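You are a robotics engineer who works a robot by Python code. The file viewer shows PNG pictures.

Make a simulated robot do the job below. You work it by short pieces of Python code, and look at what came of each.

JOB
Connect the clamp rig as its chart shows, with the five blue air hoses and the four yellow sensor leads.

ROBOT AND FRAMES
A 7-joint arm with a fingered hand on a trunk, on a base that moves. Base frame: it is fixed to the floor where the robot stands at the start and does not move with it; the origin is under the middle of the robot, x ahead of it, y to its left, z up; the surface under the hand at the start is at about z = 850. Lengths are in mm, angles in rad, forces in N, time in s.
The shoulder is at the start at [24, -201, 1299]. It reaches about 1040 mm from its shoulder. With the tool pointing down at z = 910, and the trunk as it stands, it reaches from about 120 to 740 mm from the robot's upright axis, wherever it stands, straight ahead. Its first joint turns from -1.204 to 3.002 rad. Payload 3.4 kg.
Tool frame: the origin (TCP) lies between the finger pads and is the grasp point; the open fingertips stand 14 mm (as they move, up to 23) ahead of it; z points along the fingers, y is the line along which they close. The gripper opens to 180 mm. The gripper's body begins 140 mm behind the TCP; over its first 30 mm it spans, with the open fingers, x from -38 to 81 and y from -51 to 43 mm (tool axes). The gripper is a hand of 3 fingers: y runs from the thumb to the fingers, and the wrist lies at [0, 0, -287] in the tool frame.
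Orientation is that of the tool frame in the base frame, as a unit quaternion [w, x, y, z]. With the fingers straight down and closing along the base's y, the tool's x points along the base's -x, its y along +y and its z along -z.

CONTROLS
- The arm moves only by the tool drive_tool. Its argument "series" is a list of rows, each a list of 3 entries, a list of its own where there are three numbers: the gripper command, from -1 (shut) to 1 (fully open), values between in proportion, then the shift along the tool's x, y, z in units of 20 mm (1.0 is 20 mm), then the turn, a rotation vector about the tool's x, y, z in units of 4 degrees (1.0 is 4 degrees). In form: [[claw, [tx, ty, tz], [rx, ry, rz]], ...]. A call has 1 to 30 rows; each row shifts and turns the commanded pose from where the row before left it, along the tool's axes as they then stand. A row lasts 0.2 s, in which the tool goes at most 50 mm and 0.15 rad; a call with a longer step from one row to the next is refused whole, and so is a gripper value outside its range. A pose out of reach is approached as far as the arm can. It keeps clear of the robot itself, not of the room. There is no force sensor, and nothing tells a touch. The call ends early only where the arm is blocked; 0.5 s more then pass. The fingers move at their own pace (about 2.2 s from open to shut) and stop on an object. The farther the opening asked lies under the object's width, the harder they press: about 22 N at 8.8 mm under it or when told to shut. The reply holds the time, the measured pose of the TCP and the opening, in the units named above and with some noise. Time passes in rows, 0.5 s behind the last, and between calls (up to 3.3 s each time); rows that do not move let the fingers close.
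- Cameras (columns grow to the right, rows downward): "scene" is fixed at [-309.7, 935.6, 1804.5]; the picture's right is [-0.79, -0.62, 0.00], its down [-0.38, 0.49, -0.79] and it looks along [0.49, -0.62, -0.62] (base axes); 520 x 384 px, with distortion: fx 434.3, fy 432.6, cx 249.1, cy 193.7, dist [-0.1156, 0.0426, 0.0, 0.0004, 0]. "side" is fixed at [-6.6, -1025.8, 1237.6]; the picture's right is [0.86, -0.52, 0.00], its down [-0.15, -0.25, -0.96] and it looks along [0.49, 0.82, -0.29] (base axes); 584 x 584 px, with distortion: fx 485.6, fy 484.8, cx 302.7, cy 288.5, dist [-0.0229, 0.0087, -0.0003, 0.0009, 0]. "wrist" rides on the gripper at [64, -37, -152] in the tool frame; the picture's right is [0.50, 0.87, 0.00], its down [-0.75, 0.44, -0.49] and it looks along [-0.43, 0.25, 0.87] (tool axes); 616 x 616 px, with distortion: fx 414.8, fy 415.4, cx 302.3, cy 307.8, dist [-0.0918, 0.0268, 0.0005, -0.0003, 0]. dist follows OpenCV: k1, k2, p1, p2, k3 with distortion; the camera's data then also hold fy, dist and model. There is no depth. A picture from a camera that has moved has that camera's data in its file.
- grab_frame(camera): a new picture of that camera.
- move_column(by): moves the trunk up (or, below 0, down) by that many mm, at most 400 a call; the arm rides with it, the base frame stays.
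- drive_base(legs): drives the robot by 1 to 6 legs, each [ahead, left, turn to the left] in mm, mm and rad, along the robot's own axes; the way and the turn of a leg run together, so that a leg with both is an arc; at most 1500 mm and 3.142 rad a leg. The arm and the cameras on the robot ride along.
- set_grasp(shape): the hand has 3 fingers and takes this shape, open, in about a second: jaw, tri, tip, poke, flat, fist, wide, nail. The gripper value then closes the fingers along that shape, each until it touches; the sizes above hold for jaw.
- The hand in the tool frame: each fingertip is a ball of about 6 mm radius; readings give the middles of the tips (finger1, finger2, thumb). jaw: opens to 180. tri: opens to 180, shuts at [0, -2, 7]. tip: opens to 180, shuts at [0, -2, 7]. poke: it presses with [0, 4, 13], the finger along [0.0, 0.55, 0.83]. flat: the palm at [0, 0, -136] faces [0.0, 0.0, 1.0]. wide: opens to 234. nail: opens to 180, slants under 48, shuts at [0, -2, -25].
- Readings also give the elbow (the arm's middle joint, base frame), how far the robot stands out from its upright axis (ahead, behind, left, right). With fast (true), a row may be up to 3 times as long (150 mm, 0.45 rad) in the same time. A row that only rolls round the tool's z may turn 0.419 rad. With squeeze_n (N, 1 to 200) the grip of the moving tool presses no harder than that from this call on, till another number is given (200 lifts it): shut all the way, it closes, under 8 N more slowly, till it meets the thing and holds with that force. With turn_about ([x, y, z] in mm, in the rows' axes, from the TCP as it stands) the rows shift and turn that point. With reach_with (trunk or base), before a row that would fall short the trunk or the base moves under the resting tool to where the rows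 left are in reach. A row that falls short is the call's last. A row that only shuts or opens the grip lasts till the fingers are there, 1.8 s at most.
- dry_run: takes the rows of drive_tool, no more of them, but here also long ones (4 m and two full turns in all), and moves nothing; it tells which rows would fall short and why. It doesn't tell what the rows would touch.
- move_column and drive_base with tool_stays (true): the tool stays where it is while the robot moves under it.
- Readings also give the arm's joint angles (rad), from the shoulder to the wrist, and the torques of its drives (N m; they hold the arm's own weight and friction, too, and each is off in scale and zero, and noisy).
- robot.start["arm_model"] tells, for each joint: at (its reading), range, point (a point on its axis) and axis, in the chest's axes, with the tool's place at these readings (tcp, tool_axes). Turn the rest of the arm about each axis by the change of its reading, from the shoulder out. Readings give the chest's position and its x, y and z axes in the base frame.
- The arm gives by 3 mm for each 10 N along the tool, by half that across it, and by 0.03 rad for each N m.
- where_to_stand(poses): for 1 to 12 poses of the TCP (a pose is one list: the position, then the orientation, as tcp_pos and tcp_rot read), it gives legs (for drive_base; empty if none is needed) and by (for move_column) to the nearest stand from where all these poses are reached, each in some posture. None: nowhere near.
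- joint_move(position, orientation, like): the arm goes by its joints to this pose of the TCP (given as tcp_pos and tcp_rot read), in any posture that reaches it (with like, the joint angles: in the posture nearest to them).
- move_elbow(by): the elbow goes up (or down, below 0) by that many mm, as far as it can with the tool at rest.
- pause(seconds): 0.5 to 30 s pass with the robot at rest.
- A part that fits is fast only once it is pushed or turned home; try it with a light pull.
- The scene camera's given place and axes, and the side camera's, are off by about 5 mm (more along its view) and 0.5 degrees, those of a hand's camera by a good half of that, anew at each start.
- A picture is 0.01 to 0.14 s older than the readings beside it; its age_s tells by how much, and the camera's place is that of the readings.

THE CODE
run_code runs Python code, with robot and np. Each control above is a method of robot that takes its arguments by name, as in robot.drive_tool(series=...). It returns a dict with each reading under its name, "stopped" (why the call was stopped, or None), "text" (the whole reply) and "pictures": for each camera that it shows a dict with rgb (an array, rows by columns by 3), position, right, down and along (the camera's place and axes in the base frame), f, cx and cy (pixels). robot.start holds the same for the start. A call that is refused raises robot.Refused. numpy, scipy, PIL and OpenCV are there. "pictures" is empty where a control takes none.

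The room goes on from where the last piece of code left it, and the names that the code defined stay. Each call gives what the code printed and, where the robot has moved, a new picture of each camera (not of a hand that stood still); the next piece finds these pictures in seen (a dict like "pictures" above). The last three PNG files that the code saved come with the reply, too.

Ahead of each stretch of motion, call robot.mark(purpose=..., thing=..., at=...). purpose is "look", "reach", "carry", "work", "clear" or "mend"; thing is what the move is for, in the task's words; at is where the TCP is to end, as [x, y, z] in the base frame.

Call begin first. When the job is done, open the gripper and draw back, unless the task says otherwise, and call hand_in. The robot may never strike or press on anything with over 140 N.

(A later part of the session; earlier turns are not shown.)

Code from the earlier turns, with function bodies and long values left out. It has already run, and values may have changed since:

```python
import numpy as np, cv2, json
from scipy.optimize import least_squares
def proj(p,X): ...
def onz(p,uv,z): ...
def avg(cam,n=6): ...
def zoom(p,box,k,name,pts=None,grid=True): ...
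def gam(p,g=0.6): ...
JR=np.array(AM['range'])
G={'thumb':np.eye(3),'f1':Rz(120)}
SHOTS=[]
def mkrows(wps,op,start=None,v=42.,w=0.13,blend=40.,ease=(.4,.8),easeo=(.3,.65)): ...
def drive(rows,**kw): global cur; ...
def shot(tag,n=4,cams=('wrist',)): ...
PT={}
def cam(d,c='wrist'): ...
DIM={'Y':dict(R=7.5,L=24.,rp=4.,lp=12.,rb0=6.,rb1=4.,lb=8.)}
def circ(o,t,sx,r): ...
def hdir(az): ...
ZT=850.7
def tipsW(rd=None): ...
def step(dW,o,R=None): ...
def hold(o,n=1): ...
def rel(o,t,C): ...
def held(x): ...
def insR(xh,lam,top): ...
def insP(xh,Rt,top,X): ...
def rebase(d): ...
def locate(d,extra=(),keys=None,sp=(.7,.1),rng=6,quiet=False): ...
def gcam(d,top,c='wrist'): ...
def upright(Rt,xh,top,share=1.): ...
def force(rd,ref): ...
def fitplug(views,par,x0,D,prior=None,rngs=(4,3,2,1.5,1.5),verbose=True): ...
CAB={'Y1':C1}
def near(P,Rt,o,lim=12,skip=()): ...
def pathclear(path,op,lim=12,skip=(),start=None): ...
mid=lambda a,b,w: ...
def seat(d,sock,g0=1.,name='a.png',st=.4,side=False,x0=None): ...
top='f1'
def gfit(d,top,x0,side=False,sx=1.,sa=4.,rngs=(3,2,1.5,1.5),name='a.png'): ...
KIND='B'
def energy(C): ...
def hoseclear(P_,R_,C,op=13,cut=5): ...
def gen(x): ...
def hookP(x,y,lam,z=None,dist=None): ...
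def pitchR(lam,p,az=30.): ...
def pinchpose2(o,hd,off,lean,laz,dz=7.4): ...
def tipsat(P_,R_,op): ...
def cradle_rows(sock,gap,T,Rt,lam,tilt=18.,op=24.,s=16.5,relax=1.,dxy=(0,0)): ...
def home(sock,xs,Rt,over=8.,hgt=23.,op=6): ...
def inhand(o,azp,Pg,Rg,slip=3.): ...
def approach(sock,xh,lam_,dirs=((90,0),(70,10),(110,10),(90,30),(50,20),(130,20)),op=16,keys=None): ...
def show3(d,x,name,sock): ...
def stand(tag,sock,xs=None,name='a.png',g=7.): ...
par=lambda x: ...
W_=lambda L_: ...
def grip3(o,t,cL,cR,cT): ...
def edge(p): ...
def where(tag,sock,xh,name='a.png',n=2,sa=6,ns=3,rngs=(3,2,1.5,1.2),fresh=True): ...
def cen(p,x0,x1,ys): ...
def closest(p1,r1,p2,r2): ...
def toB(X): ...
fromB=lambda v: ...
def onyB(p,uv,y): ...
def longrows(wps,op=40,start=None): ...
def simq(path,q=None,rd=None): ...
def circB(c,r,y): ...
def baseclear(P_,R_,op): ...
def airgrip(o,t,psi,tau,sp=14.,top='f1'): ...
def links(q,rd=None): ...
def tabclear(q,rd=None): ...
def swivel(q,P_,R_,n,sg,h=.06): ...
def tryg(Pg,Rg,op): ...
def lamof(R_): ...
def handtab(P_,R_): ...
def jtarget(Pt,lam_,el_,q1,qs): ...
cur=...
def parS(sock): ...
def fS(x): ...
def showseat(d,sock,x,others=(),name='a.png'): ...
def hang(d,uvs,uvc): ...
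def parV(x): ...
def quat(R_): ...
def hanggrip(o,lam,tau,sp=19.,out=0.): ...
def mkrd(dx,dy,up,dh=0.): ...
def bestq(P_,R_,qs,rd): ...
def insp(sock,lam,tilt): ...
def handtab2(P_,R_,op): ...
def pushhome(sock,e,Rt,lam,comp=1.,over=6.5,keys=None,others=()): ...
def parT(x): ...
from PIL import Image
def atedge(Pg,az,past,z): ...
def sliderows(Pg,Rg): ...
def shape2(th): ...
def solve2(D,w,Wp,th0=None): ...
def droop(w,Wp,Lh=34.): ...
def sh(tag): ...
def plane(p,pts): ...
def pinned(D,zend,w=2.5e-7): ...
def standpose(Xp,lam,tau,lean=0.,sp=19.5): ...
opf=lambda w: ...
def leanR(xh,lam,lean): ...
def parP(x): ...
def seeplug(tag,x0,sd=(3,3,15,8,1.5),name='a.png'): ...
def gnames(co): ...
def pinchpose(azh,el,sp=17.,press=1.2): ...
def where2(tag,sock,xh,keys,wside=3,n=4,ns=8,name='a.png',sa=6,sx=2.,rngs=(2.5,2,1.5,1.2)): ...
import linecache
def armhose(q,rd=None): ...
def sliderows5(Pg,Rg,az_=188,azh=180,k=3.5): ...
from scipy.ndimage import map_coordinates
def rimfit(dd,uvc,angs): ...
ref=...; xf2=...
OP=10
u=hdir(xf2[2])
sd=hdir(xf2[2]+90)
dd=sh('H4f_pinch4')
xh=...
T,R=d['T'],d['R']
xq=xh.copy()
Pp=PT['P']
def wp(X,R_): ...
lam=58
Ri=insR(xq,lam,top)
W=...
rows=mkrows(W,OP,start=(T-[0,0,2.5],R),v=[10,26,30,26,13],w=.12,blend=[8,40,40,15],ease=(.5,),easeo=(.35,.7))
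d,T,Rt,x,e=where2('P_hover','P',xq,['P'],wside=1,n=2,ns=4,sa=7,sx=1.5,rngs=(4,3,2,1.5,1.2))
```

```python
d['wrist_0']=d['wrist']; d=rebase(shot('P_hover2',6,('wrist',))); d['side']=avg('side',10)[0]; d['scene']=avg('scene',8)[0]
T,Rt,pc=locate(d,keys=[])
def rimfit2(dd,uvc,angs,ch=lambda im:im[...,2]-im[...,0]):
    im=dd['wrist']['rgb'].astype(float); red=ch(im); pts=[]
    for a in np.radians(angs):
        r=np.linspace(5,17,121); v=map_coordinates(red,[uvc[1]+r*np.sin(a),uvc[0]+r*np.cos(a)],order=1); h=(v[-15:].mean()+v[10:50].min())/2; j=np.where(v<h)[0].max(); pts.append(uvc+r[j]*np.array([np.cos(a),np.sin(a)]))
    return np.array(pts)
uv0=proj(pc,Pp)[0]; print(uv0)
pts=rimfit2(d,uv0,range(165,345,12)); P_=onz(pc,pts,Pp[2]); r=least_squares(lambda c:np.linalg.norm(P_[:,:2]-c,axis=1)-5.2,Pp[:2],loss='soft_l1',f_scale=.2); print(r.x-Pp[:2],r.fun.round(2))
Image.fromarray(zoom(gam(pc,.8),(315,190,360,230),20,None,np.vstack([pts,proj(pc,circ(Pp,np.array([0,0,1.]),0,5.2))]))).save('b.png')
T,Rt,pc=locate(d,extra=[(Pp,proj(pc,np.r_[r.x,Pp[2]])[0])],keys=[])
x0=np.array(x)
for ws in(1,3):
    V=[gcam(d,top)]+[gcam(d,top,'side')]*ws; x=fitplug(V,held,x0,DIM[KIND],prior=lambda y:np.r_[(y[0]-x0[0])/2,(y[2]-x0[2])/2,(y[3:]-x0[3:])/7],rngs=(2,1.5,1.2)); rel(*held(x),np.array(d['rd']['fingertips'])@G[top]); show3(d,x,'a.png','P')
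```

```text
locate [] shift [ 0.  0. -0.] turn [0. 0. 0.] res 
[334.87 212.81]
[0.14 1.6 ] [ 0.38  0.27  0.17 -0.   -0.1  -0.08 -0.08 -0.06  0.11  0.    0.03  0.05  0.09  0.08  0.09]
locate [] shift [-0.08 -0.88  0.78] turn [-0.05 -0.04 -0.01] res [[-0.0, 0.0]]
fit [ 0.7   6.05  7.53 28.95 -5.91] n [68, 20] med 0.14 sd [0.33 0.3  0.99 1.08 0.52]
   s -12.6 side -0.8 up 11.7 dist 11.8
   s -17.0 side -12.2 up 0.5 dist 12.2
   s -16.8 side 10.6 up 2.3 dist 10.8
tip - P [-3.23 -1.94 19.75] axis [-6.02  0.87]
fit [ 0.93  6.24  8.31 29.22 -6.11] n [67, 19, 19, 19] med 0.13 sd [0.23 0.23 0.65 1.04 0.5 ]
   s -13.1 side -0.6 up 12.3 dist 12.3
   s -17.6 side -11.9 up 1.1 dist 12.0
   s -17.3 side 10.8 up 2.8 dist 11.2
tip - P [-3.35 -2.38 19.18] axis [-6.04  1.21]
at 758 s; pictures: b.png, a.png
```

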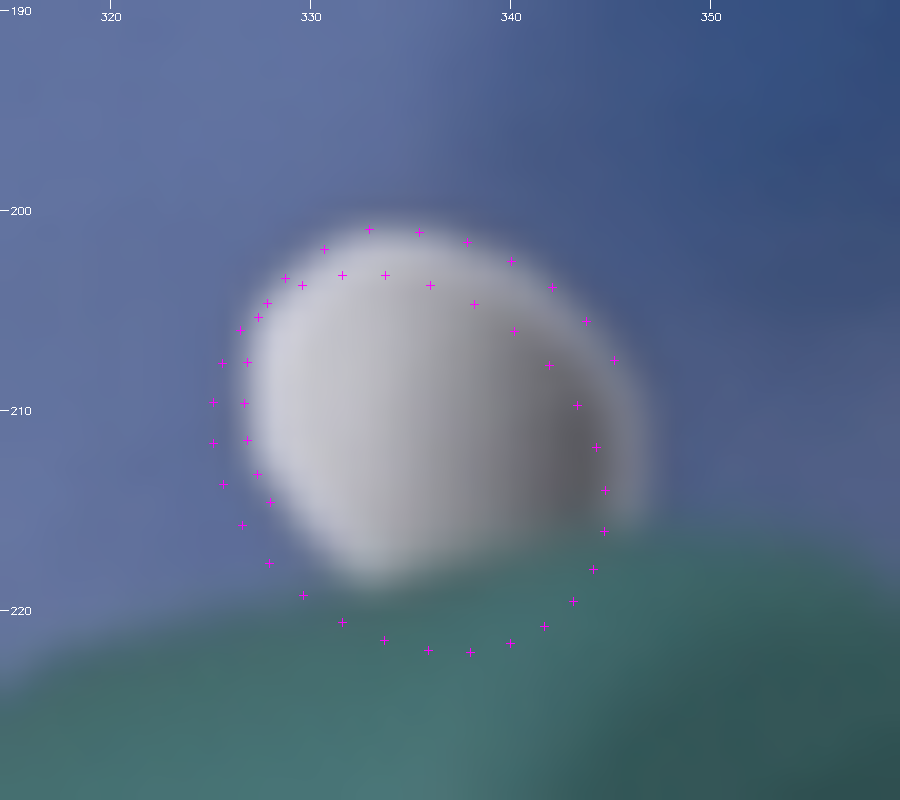

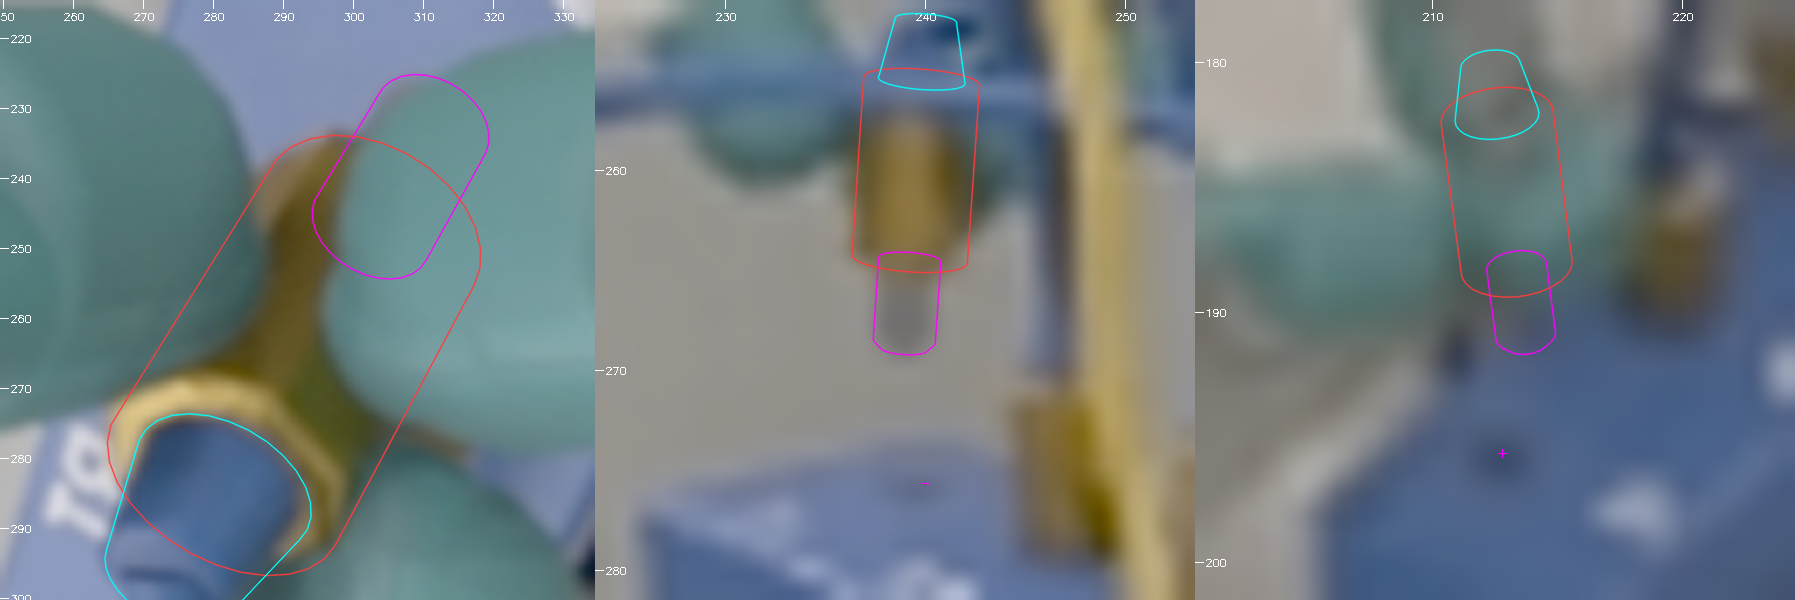

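```python
xh=np.array([.7,6.0,7.5,29,-5.7])
robot.mark(purpose='work',thing='blue hose plug into P',at=[486,111,924])
R2=upright(Rt,xh,top,.75); P2=insP(xh,R2,top,Pp+[0,0,2.3]); print(near(P2-[0,0,6],R2,13,14))
drive(mkrows([(P2,R2)],OP,start=(T,Rt),v=12,w=.06,ease=(.6,),easeo=(.3,.7))+hold(OP,1))
d,T,Rt,x,e=where2('P_low','P',xh,[],wside=2,n=6,ns=10,sa=5,sx=1.5); print('error',e,x)
Image.fromarray(zoom(gam(d['pc'],.8),(285,205,335,250),16,None,proj(d['pc'],circ(Pp,np.array([0,0,1.]),0,5.2)))).save('b.png')
```

```text
{'man': (10.0, 'f1d')}
t 759.4 stopped None tcp [483.5, 112.8, 930.2] [0.094, 0.701, 0.665, -0.239] open 14.6 tips [[5.8, 2.5, 5.6], [-9.2, 9.2, 7.5], [-0.1, -11.7, 6.4]]
   q [1.604, 0.417, -2.108, 0.99, -1.424, 1.639, -2.286] tq [26.1, 1.06, 7.06, -1.43, 0.46, 0.29, 0.08] elbow [332.5, -5.9, 1329.3] chest [-122.3, 208.1, 1335.6]
locate [] shift [-0.  0.  0.] turn [0. 0. 0.] res 
fit [ 0.74  6.    7.53 28.72 -6.16] n [62, 18, 18] med 0.13 sd [0.23 0.24 0.64 1.16 0.51]
   s -12.7 side -0.7 up 11.7 dist 11.7
   s -17.0 side -12.1 up 0.5 dist 12.1
   s -16.8 side 10.7 up 2.2 dist 10.9
tip - P [-1.62 -0.18  1.45] axis [-2.25  0.4 ]
error [-1.62 -0.18  1.45] [ 0.74  6.    7.53 28.72 -6.16]
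at 759 s; pictures: scene, wrist, side, a.png, b.png
```

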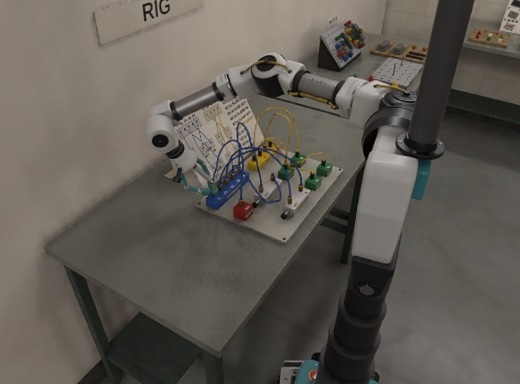

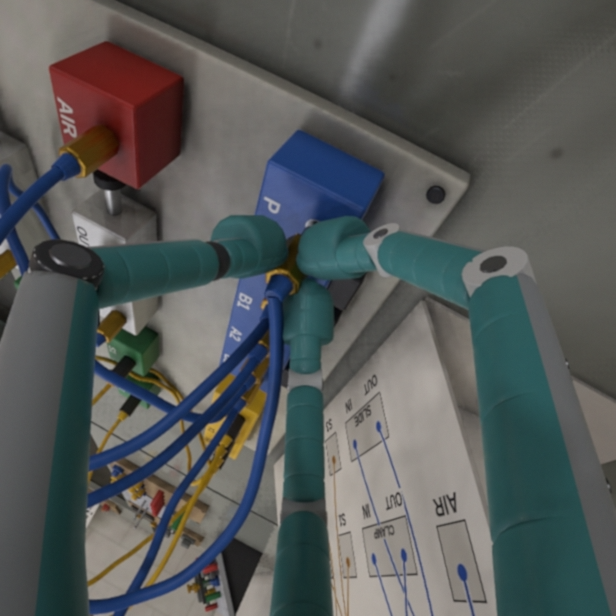

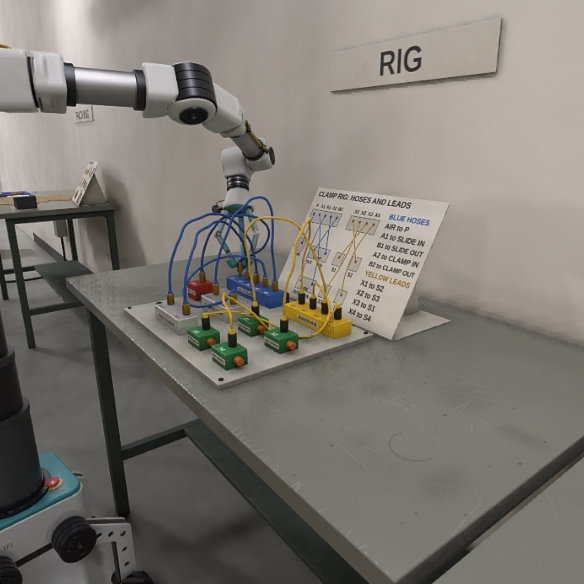

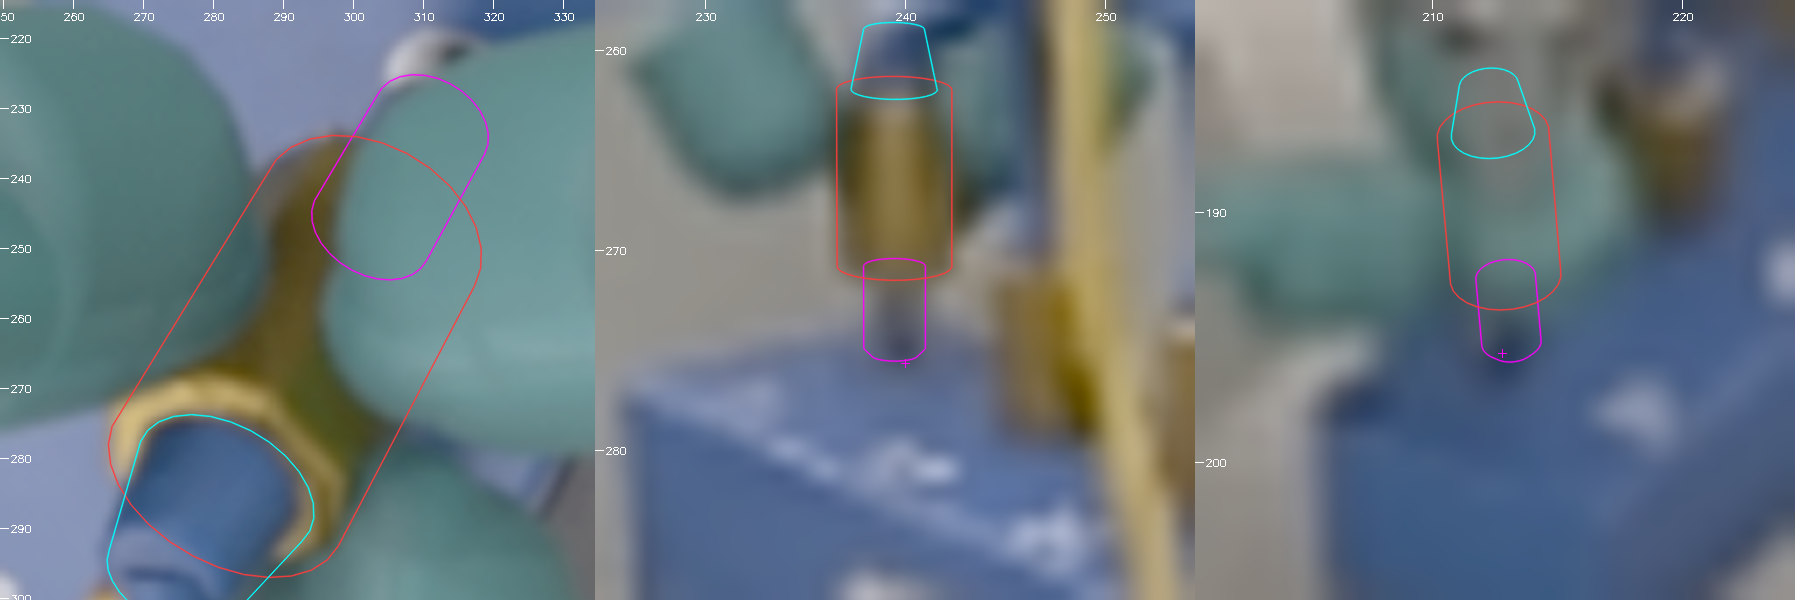

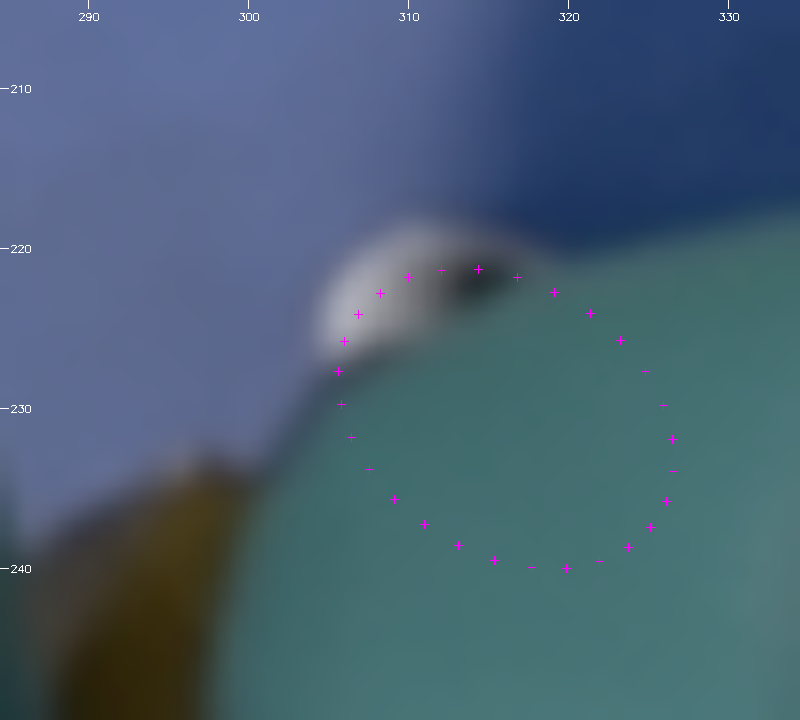

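```python
pc=d['pc']; uv0=proj(pc,Pp)[0]
pts=rimfit2(d,uv0+[-1.3,-2.9],range(195,285,10)); P_=onz(pc,pts,Pp[2]); r=least_squares(lambda c:np.linalg.norm(P_[:,:2]-c,axis=1)-5.2,Pp[:2],loss='soft_l1',f_scale=.2); print(r.x-Pp[:2],r.fun.round(2))
e2=e.copy(); e2[:2]-=r.x-Pp[:2]; print(e2)
ps,pc_=cam(d,'side'),cam(d,'scene')
im=d['side']['rgb'].astype(float).mean(2); im0=sh('H5f_pinch')['side']['rgb'].astype(float).mean(2)
print('side pin',np.round(im[272:277,235:245]).astype(int)); print('side hole',np.round(im0[274:278,235:245]).astype(int),proj(ps,Pp))
im=d['scene']['rgb'].astype(float)[...,2]; im0=sh('H5f_pinch')['scene']['rgb'].astype(float)[...,2]
print('scene pin',np.round(im[192:198,209:218]).astype(int)); print('scene hole',np.round(im0[192:198,209:218]).astype(int),proj(pc_,Pp))
for de in([1,0,0],[0,1,0],[0,0,1]): print(de,proj(ps,Pp+de)-proj(ps,Pp),proj(pc_,Pp+de)-proj(pc_,Pp),proj(pc,Pp+de)-proj(pc,Pp))
```

```text
[-1.03  1.01] [ 0.06  0.05 -0.01 -0.09 -0.08  0.04 -0.03 -0.02  0.12]
[-0.59 -1.19  1.45]
side pin [[ 95  97  96  80  55  50  64  94  95  81]
 [ 96  97  98  84  52  49  67  92  92  79]
 [100  92  87  73  50  44  60  73  79  80]
 [ 79  77  71  67  49  36  56  64  63  61]
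 [ 80  80  70  66  58  53  59  64  63  61]]
side hole [[86 86 78 84 84 84 85 88 94 86]
 [79 80 79 81 82 82 83 83 83 76]
 [80 83 81 78 70 67 76 83 82 77]
 [83 84 83 84 83 82 83 85 82 78]] [[240.04 275.69]]
scene pin [[71 59 53 68 77 80 79 71 63]
 [65 55 49 58 63 65 69 68 71]
 [61 57 54 56 53 63 72 76 81]
 [62 63 59 57 43 57 75 85 88]
 [66 71 65 53 46 66 83 89 88]
 [70 73 72 64 64 78 86 87 90]]
scene hole [[ 98  70  46  76  89  91  91  92  91]
 [114  90  74  91  94  93  93  92  93]
 [107  92  88  92  92  94  94  94  95]
 [ 93  89  90  80  75  87  94  96  95]
 [ 89  94  91  71  66  84  94  97  93]
 [ 98  99  96  88  86  92  95  93  96]] [[212.8  195.63]]
[1, 0, 0] [[ 0.35 -0.05]] [[-0.22 -0.11]] [[1.84 1.16]]
[0, 1, 0] [[-0.16 -0.09]] [[-0.2   0.14]] [[ 0.84 -1.39]]
[0, 0, 1] [[-0.02 -0.37]] [[-0.01 -0.23]] [[-0.8   1.26]]
at 759 s; pictures: none, as the robot has not moved
```

```python
def topedge(dd,sock):
    ps=cam(dd,'side'); c=proj(ps,PT[sock]+[0,0,23.6])[0]; im=dd['side']['rgb'].astype(float); rb=im[...,0]-im[...,2]; rows_=np.arange(c[1]-9,c[1]+3,.05); v=map_coordinates(rb,[rows_,np.full_like(rows_,c[0]-.3)],order=1); j=np.argmax(v>.5*(v.min()+v.max())) if v[0]<0 else None
    j=np.where((v[:-1]<3)&(v[1:]>=3))[0]; return [round((c[1]+.2-rows_[k])/.38,1) for k in j]
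print('height over seat',topedge(d,'P'),topedge(sh('B1_in2'),'B1'),topedge(sh('B1_low'),'B1'),topedge(sh('B1_pull'),'B1'))
xh=np.array(x,float); ref=dict(cur); T0_=T.copy()
drive([step([.6,1.1,-.4],OP,Rt),step([0,0,-2.4],OP,Rt),step([0,0,-2.3],OP,Rt)])
print('F',force(cur,ref))
d,T,Rt,x,e=where2('P_in','P',xh,[],wside=2,n=4,ns=8,sa=5,sx=1.5); print(x,e,T-T0_,'height over seat',topedge(d,'P'))
Image.fromarray(zoom(gam(d['pc'],.8),(285,205,335,250),16,None,proj(d['pc'],circ(Pp,np.array([0,0,1.]),0,5.2)))).save('b.png')
```

```text
height over seat [np.float64(13.2)] [np.float64(8.2)] [np.float64(14.3)] [np.float64(-0.7)]
t 760.4 stopped None tcp [486.8, 116.0, 926.8] [0.094, 0.701, 0.665, -0.239] open 14.9 tips [[5.8, 2.5, 5.6], [-9.2, 9.2, 7.5], [-0.1, -11.7, 6.4]]
   q [1.593, 0.407, -2.108, 0.97, -1.424, 1.635, -2.292] tq [25.35, 0.07, 6.72, -1.4, 0.52, 0.04, 0.12] elbow [329.2, -0.9, 1326.0] chest [-122.6, 208.2, 1335.6]
F [-0.02 -0.44  1.42]
locate [] shift [ 0.  0. -0.] turn [0. 0. 0.] res 
fit [ 0.88  6.3   7.5  26.7  -5.79] n [64, 18, 18] med 0.18 sd [0.24 0.27 0.67 1.34 0.53]
   s -12.9 side -0.6 up 12.1 dist 12.1
   s -16.9 side -12.0 up 0.8 dist 12.0
   s -16.7 side 10.7 up 2.5 dist 11.0
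tip - P [ 0.27  1.   -2.4 ] axis [-2.98 -1.48]
[ 0.88  6.3   7.5  26.7  -5.79] [ 0.27  1.   -2.4 ] [ 2.27  2.42 -4.07] height over seat [np.float64(10.3)]
at 760 s; pictures: scene, wrist, side, a.png, b.png
```

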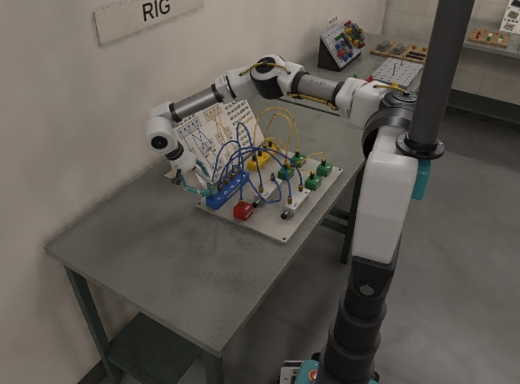

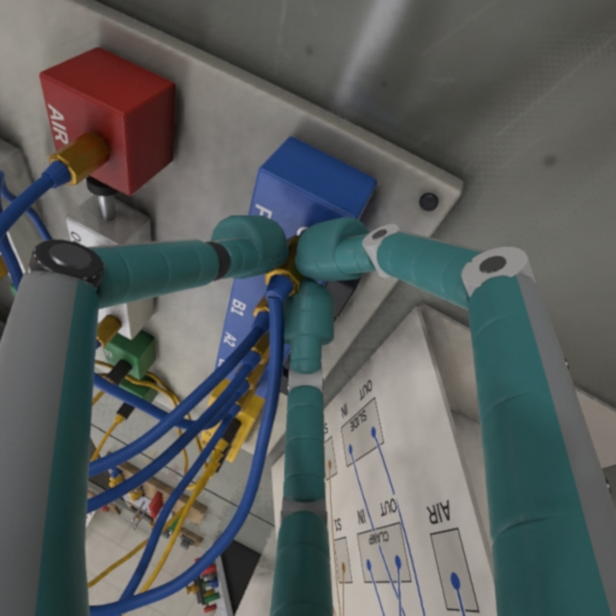

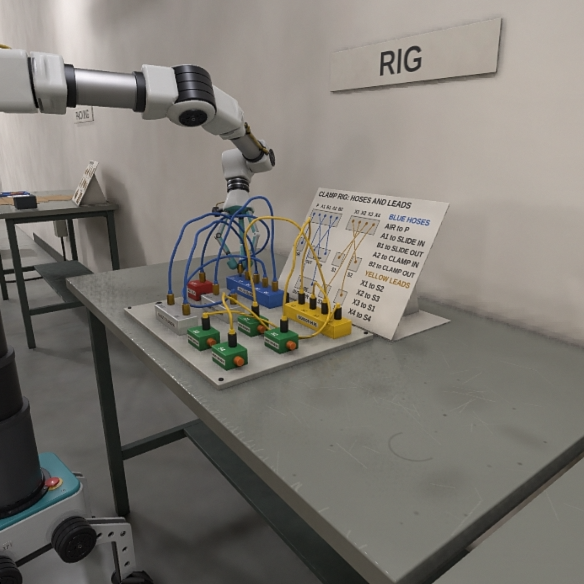

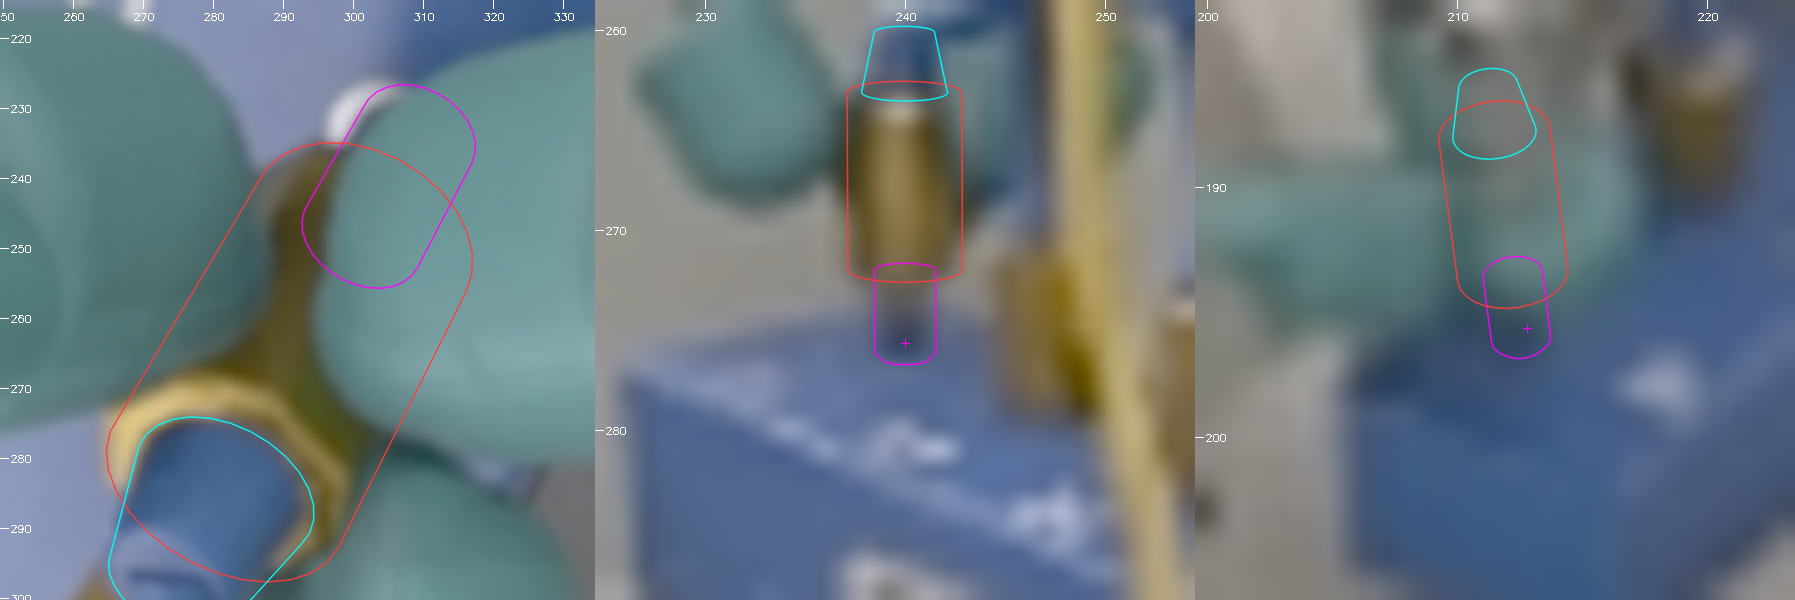

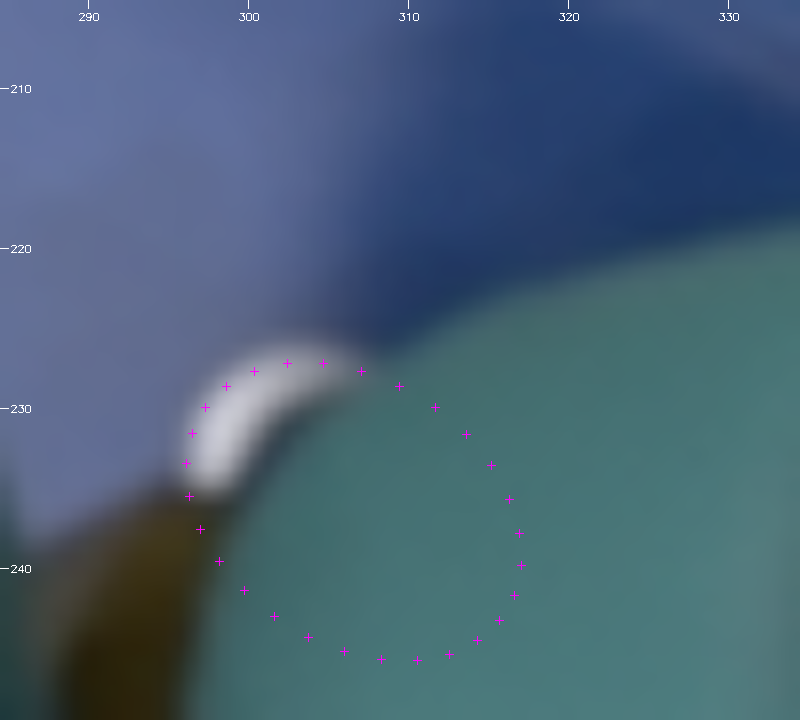

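```python
xh=np.array(x,float); T0_=T.copy()
drive([step([-.6,-.5,-1.2],OP,Rt),step([-.2,-.1,-1.3],OP,Rt)])
print('F',force(cur,ref))
d,T,Rt,x,e=where2('P_in2','P',xh,[],wside=2,n=4,ns=8,sa=5,sx=1.5); print(x,e,T-T0_,'height over seat',topedge(d,'P'))
Image.fromarray(zoom(gam(d['pc'],.8),(285,205,335,250),16,None,proj(d['pc'],circ(Pp,np.array([0,0,1.]),0,5.2)))).save('b.png')
```

```text
t 761.2 stopped None tcp [485.3, 115.0, 926.4] [0.095, 0.701, 0.665, -0.238] open 14.0 tips [[3.7, 2.4, 4.8], [-9.6, 8.5, 7.7], [-0.1, -11.7, 6.4]]
   q [1.592, 0.408, -2.108, 0.972, -1.426, 1.634, -2.292] tq [23.88, 0.78, 6.32, -1.27, 0.46, 0.02, 0.08] elbow [329.3, -0.3, 1325.8] chest [-123.1, 209.0, 1336.5]
F [0.56 0.34 3.33]
locate [] shift [-0.  0. -0.] turn [0. 0. 0.] res 
fit [ 0.69  6.56  7.02 27.71 -4.99] n [59, 17, 17] med 0.13 sd [0.24 0.28 0.67 1.43 0.57]
   s -13.8 side -0.5 up 10.7 dist 10.7
   s -16.2 side -11.7 up 1.2 dist 11.7
   s -16.3 side 10.7 up 1.5 dist 10.8
tip - P [ 0.45  1.85 -2.81] axis [-1.62 -0.99]
[ 0.69  6.56  7.02 27.71 -4.99] [ 0.45  1.85 -2.81] [-0.33  0.47 -0.88] height over seat [np.float64(9.2)]
at 761 s; pictures: scene, wrist, side, a.png, b.png
```

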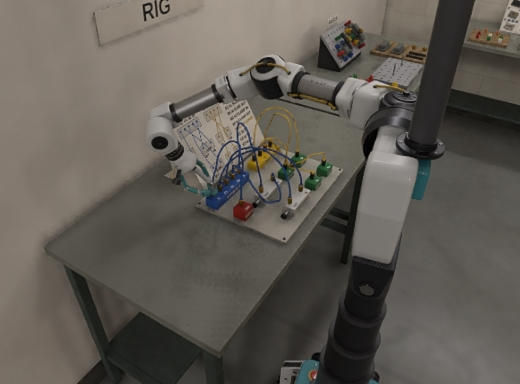

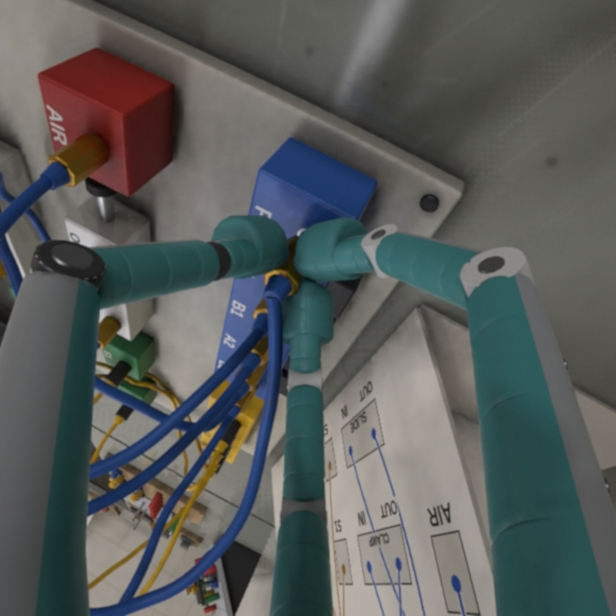

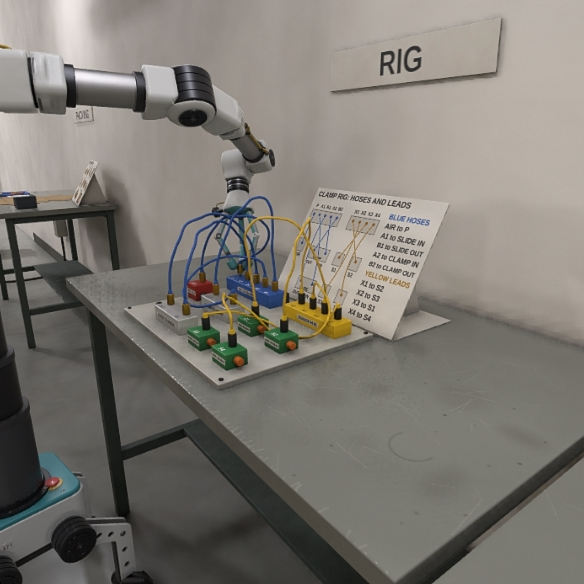

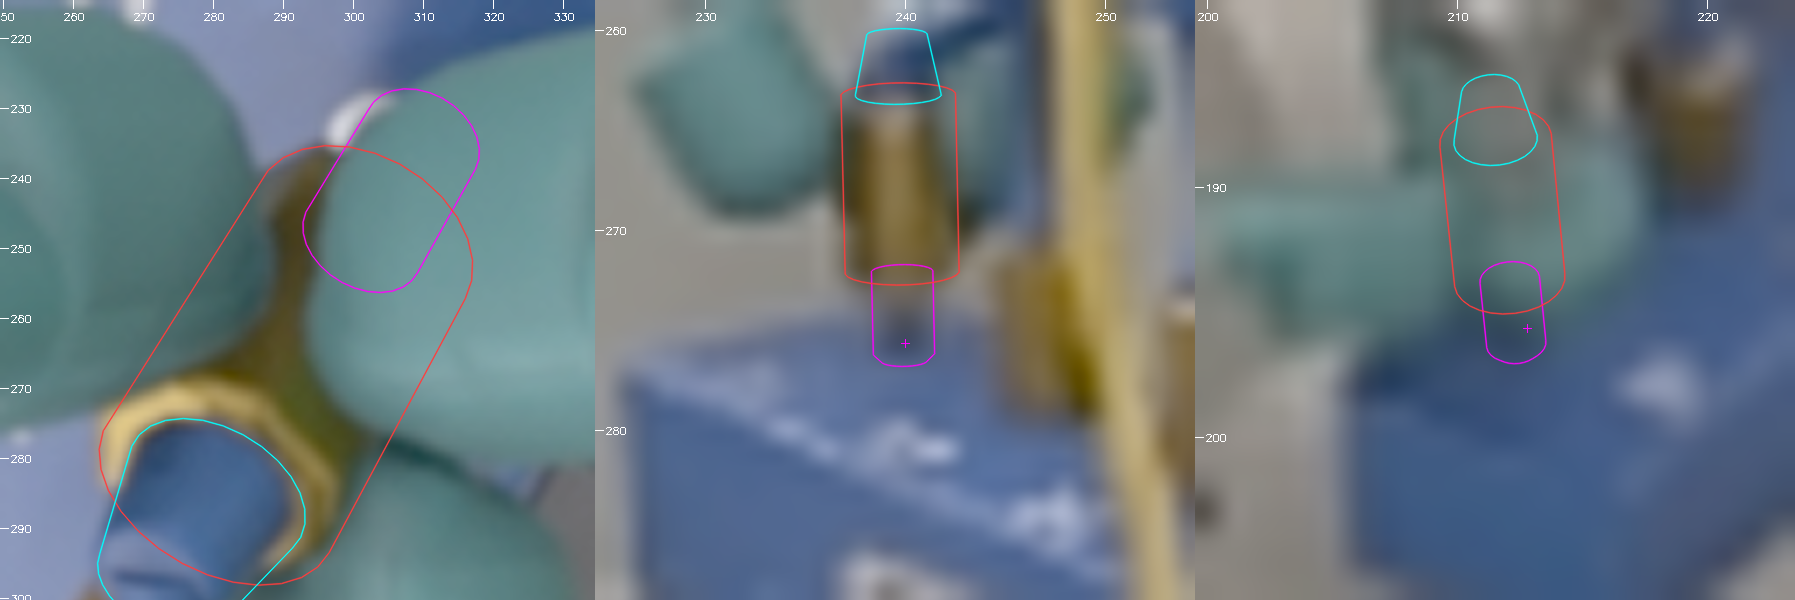

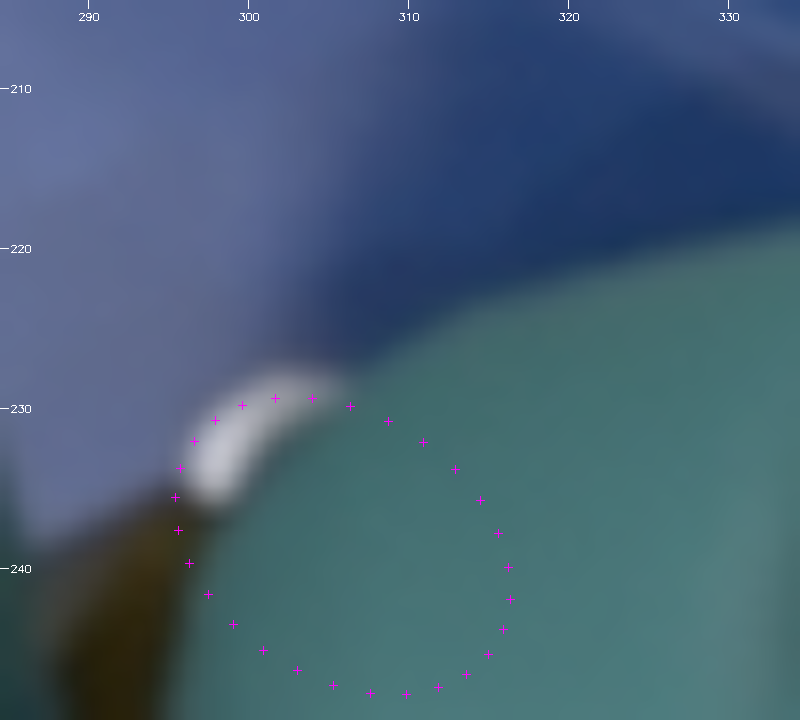

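```python
dd=sh('B1_open'); print(seat(dd,'B1',g0=9,st=6,side=True,x0=[9,0,0,0,0],name='b.png'),topedge(dd,'B1'))
ps,pc_,pw=cam(d,'side'),cam(d,'scene'),d['pc']
Image.fromarray(np.hstack([zoom(gam(pc_,.65),(190,120,290,220),9,None),zoom(gam(ps,.8),(185,190,285,290),9,None)])).save('a.png')
```

```text
fit [ 8.14  1.39 -5.52 -0.92 -0.44] n [151, 16] med 0.30 sd [0.65 0.37 0.51 0.17 0.39]
[ 8.14  1.39 -5.52 -0.92 -0.44] [np.float64(10.1)]
at 761 s; pictures: b.png, a.png
```

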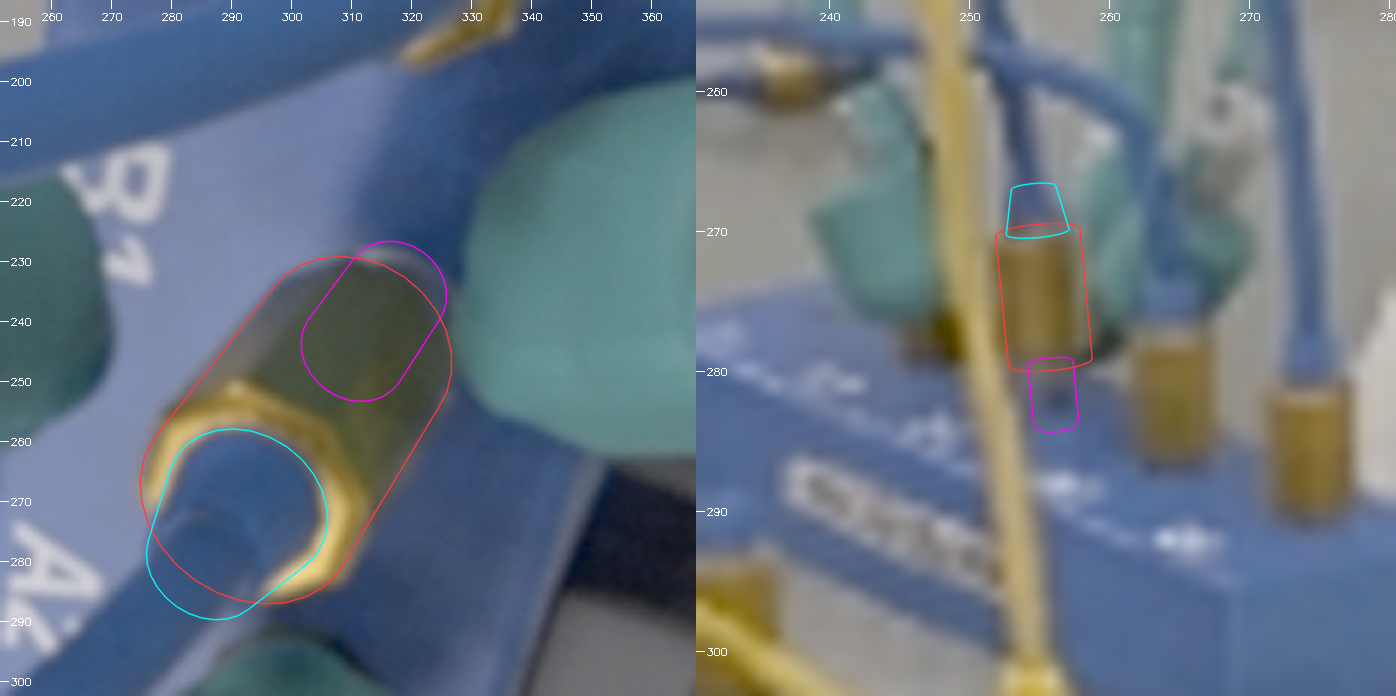

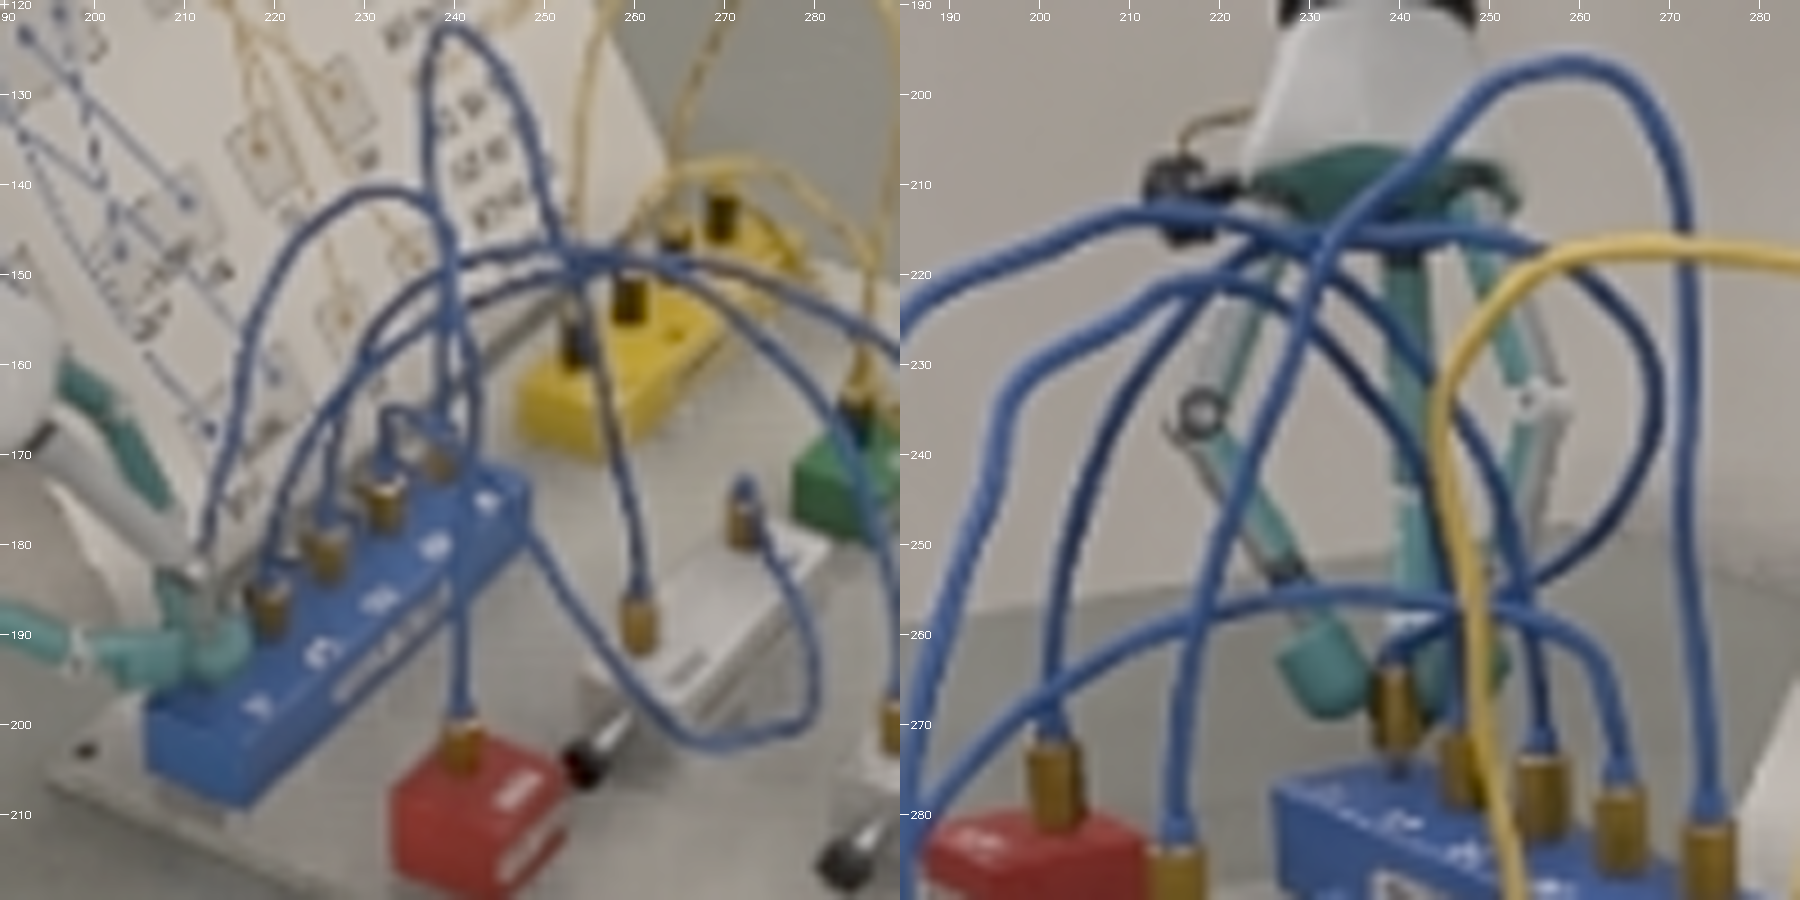

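```python
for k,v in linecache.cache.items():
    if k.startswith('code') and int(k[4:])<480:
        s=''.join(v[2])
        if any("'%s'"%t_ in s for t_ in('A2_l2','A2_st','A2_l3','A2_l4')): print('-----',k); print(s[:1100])
tags=[s['tag'] for s in SHOTS]; print([t_ for t_ in tags if t_[:2] in('B2','S3','X3','S1')])
i0=tags.index('A2_l2'); print(tags[i0-2:i0+14])
ims=[]
for tg in('A2_l2','A2_st','A2_l3','A2_l4'):
    s=sh(tg); ims.append(np.vstack([zoom(gam(s['wrist'],.7),(230,190,380,340),3,None),zoom(gam(s['side'],.8),(250,262,280,292),15,None) if 'side' in s else np.zeros((450,450,3),np.uint8)]))
Image.fromarray(np.hstack(ims)).save('a.png')
```

```text
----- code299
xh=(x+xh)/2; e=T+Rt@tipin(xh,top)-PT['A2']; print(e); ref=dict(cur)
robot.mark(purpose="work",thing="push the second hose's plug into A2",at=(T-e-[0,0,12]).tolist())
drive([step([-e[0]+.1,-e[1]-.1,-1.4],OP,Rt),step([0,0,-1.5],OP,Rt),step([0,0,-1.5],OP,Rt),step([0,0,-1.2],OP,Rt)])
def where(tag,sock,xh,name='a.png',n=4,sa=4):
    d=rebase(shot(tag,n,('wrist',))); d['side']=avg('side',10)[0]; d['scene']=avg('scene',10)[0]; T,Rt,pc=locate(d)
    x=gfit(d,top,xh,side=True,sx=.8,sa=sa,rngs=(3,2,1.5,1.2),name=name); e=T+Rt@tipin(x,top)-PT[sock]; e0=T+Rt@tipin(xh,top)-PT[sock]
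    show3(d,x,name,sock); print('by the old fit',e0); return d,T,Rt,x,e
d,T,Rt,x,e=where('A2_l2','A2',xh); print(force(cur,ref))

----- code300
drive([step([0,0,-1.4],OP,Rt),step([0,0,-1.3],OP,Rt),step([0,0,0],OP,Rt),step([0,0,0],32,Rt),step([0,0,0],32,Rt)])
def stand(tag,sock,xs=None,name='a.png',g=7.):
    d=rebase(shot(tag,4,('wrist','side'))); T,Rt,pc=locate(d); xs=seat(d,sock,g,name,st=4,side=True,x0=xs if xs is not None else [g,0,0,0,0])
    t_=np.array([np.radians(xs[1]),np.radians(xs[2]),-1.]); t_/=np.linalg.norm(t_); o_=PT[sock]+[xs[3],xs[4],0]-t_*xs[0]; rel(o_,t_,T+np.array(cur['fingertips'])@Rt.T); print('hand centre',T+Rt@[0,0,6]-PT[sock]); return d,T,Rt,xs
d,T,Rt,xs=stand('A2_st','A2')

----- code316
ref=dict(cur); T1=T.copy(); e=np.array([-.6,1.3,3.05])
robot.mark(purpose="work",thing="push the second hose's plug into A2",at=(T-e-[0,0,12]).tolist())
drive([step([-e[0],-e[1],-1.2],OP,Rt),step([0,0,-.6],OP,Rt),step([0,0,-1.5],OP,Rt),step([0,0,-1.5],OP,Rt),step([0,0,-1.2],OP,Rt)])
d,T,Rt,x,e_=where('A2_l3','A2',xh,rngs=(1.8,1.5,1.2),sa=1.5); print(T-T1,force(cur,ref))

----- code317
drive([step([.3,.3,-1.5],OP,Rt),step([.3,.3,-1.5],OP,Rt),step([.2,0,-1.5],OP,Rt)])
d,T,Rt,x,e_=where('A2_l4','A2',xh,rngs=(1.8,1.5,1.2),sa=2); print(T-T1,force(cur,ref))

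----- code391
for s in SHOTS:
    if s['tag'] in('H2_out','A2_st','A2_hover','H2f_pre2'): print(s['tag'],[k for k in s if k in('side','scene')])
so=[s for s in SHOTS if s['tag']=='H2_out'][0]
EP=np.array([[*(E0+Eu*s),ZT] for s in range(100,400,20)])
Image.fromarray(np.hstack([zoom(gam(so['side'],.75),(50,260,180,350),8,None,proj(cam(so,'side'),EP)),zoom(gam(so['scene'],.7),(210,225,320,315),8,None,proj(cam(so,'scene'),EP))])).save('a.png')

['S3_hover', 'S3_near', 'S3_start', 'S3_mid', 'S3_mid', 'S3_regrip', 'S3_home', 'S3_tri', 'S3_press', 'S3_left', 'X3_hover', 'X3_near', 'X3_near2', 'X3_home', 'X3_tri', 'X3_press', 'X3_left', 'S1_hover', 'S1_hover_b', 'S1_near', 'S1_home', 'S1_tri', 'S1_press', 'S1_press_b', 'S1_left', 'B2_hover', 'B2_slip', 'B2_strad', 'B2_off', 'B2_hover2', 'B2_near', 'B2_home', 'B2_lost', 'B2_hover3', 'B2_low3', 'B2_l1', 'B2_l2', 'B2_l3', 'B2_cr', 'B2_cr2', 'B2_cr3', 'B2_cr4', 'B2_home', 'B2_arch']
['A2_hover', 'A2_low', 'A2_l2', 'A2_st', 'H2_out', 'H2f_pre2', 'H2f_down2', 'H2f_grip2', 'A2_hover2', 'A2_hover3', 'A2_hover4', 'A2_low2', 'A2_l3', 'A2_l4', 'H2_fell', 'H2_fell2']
at 761 s; pictures: a.png
```

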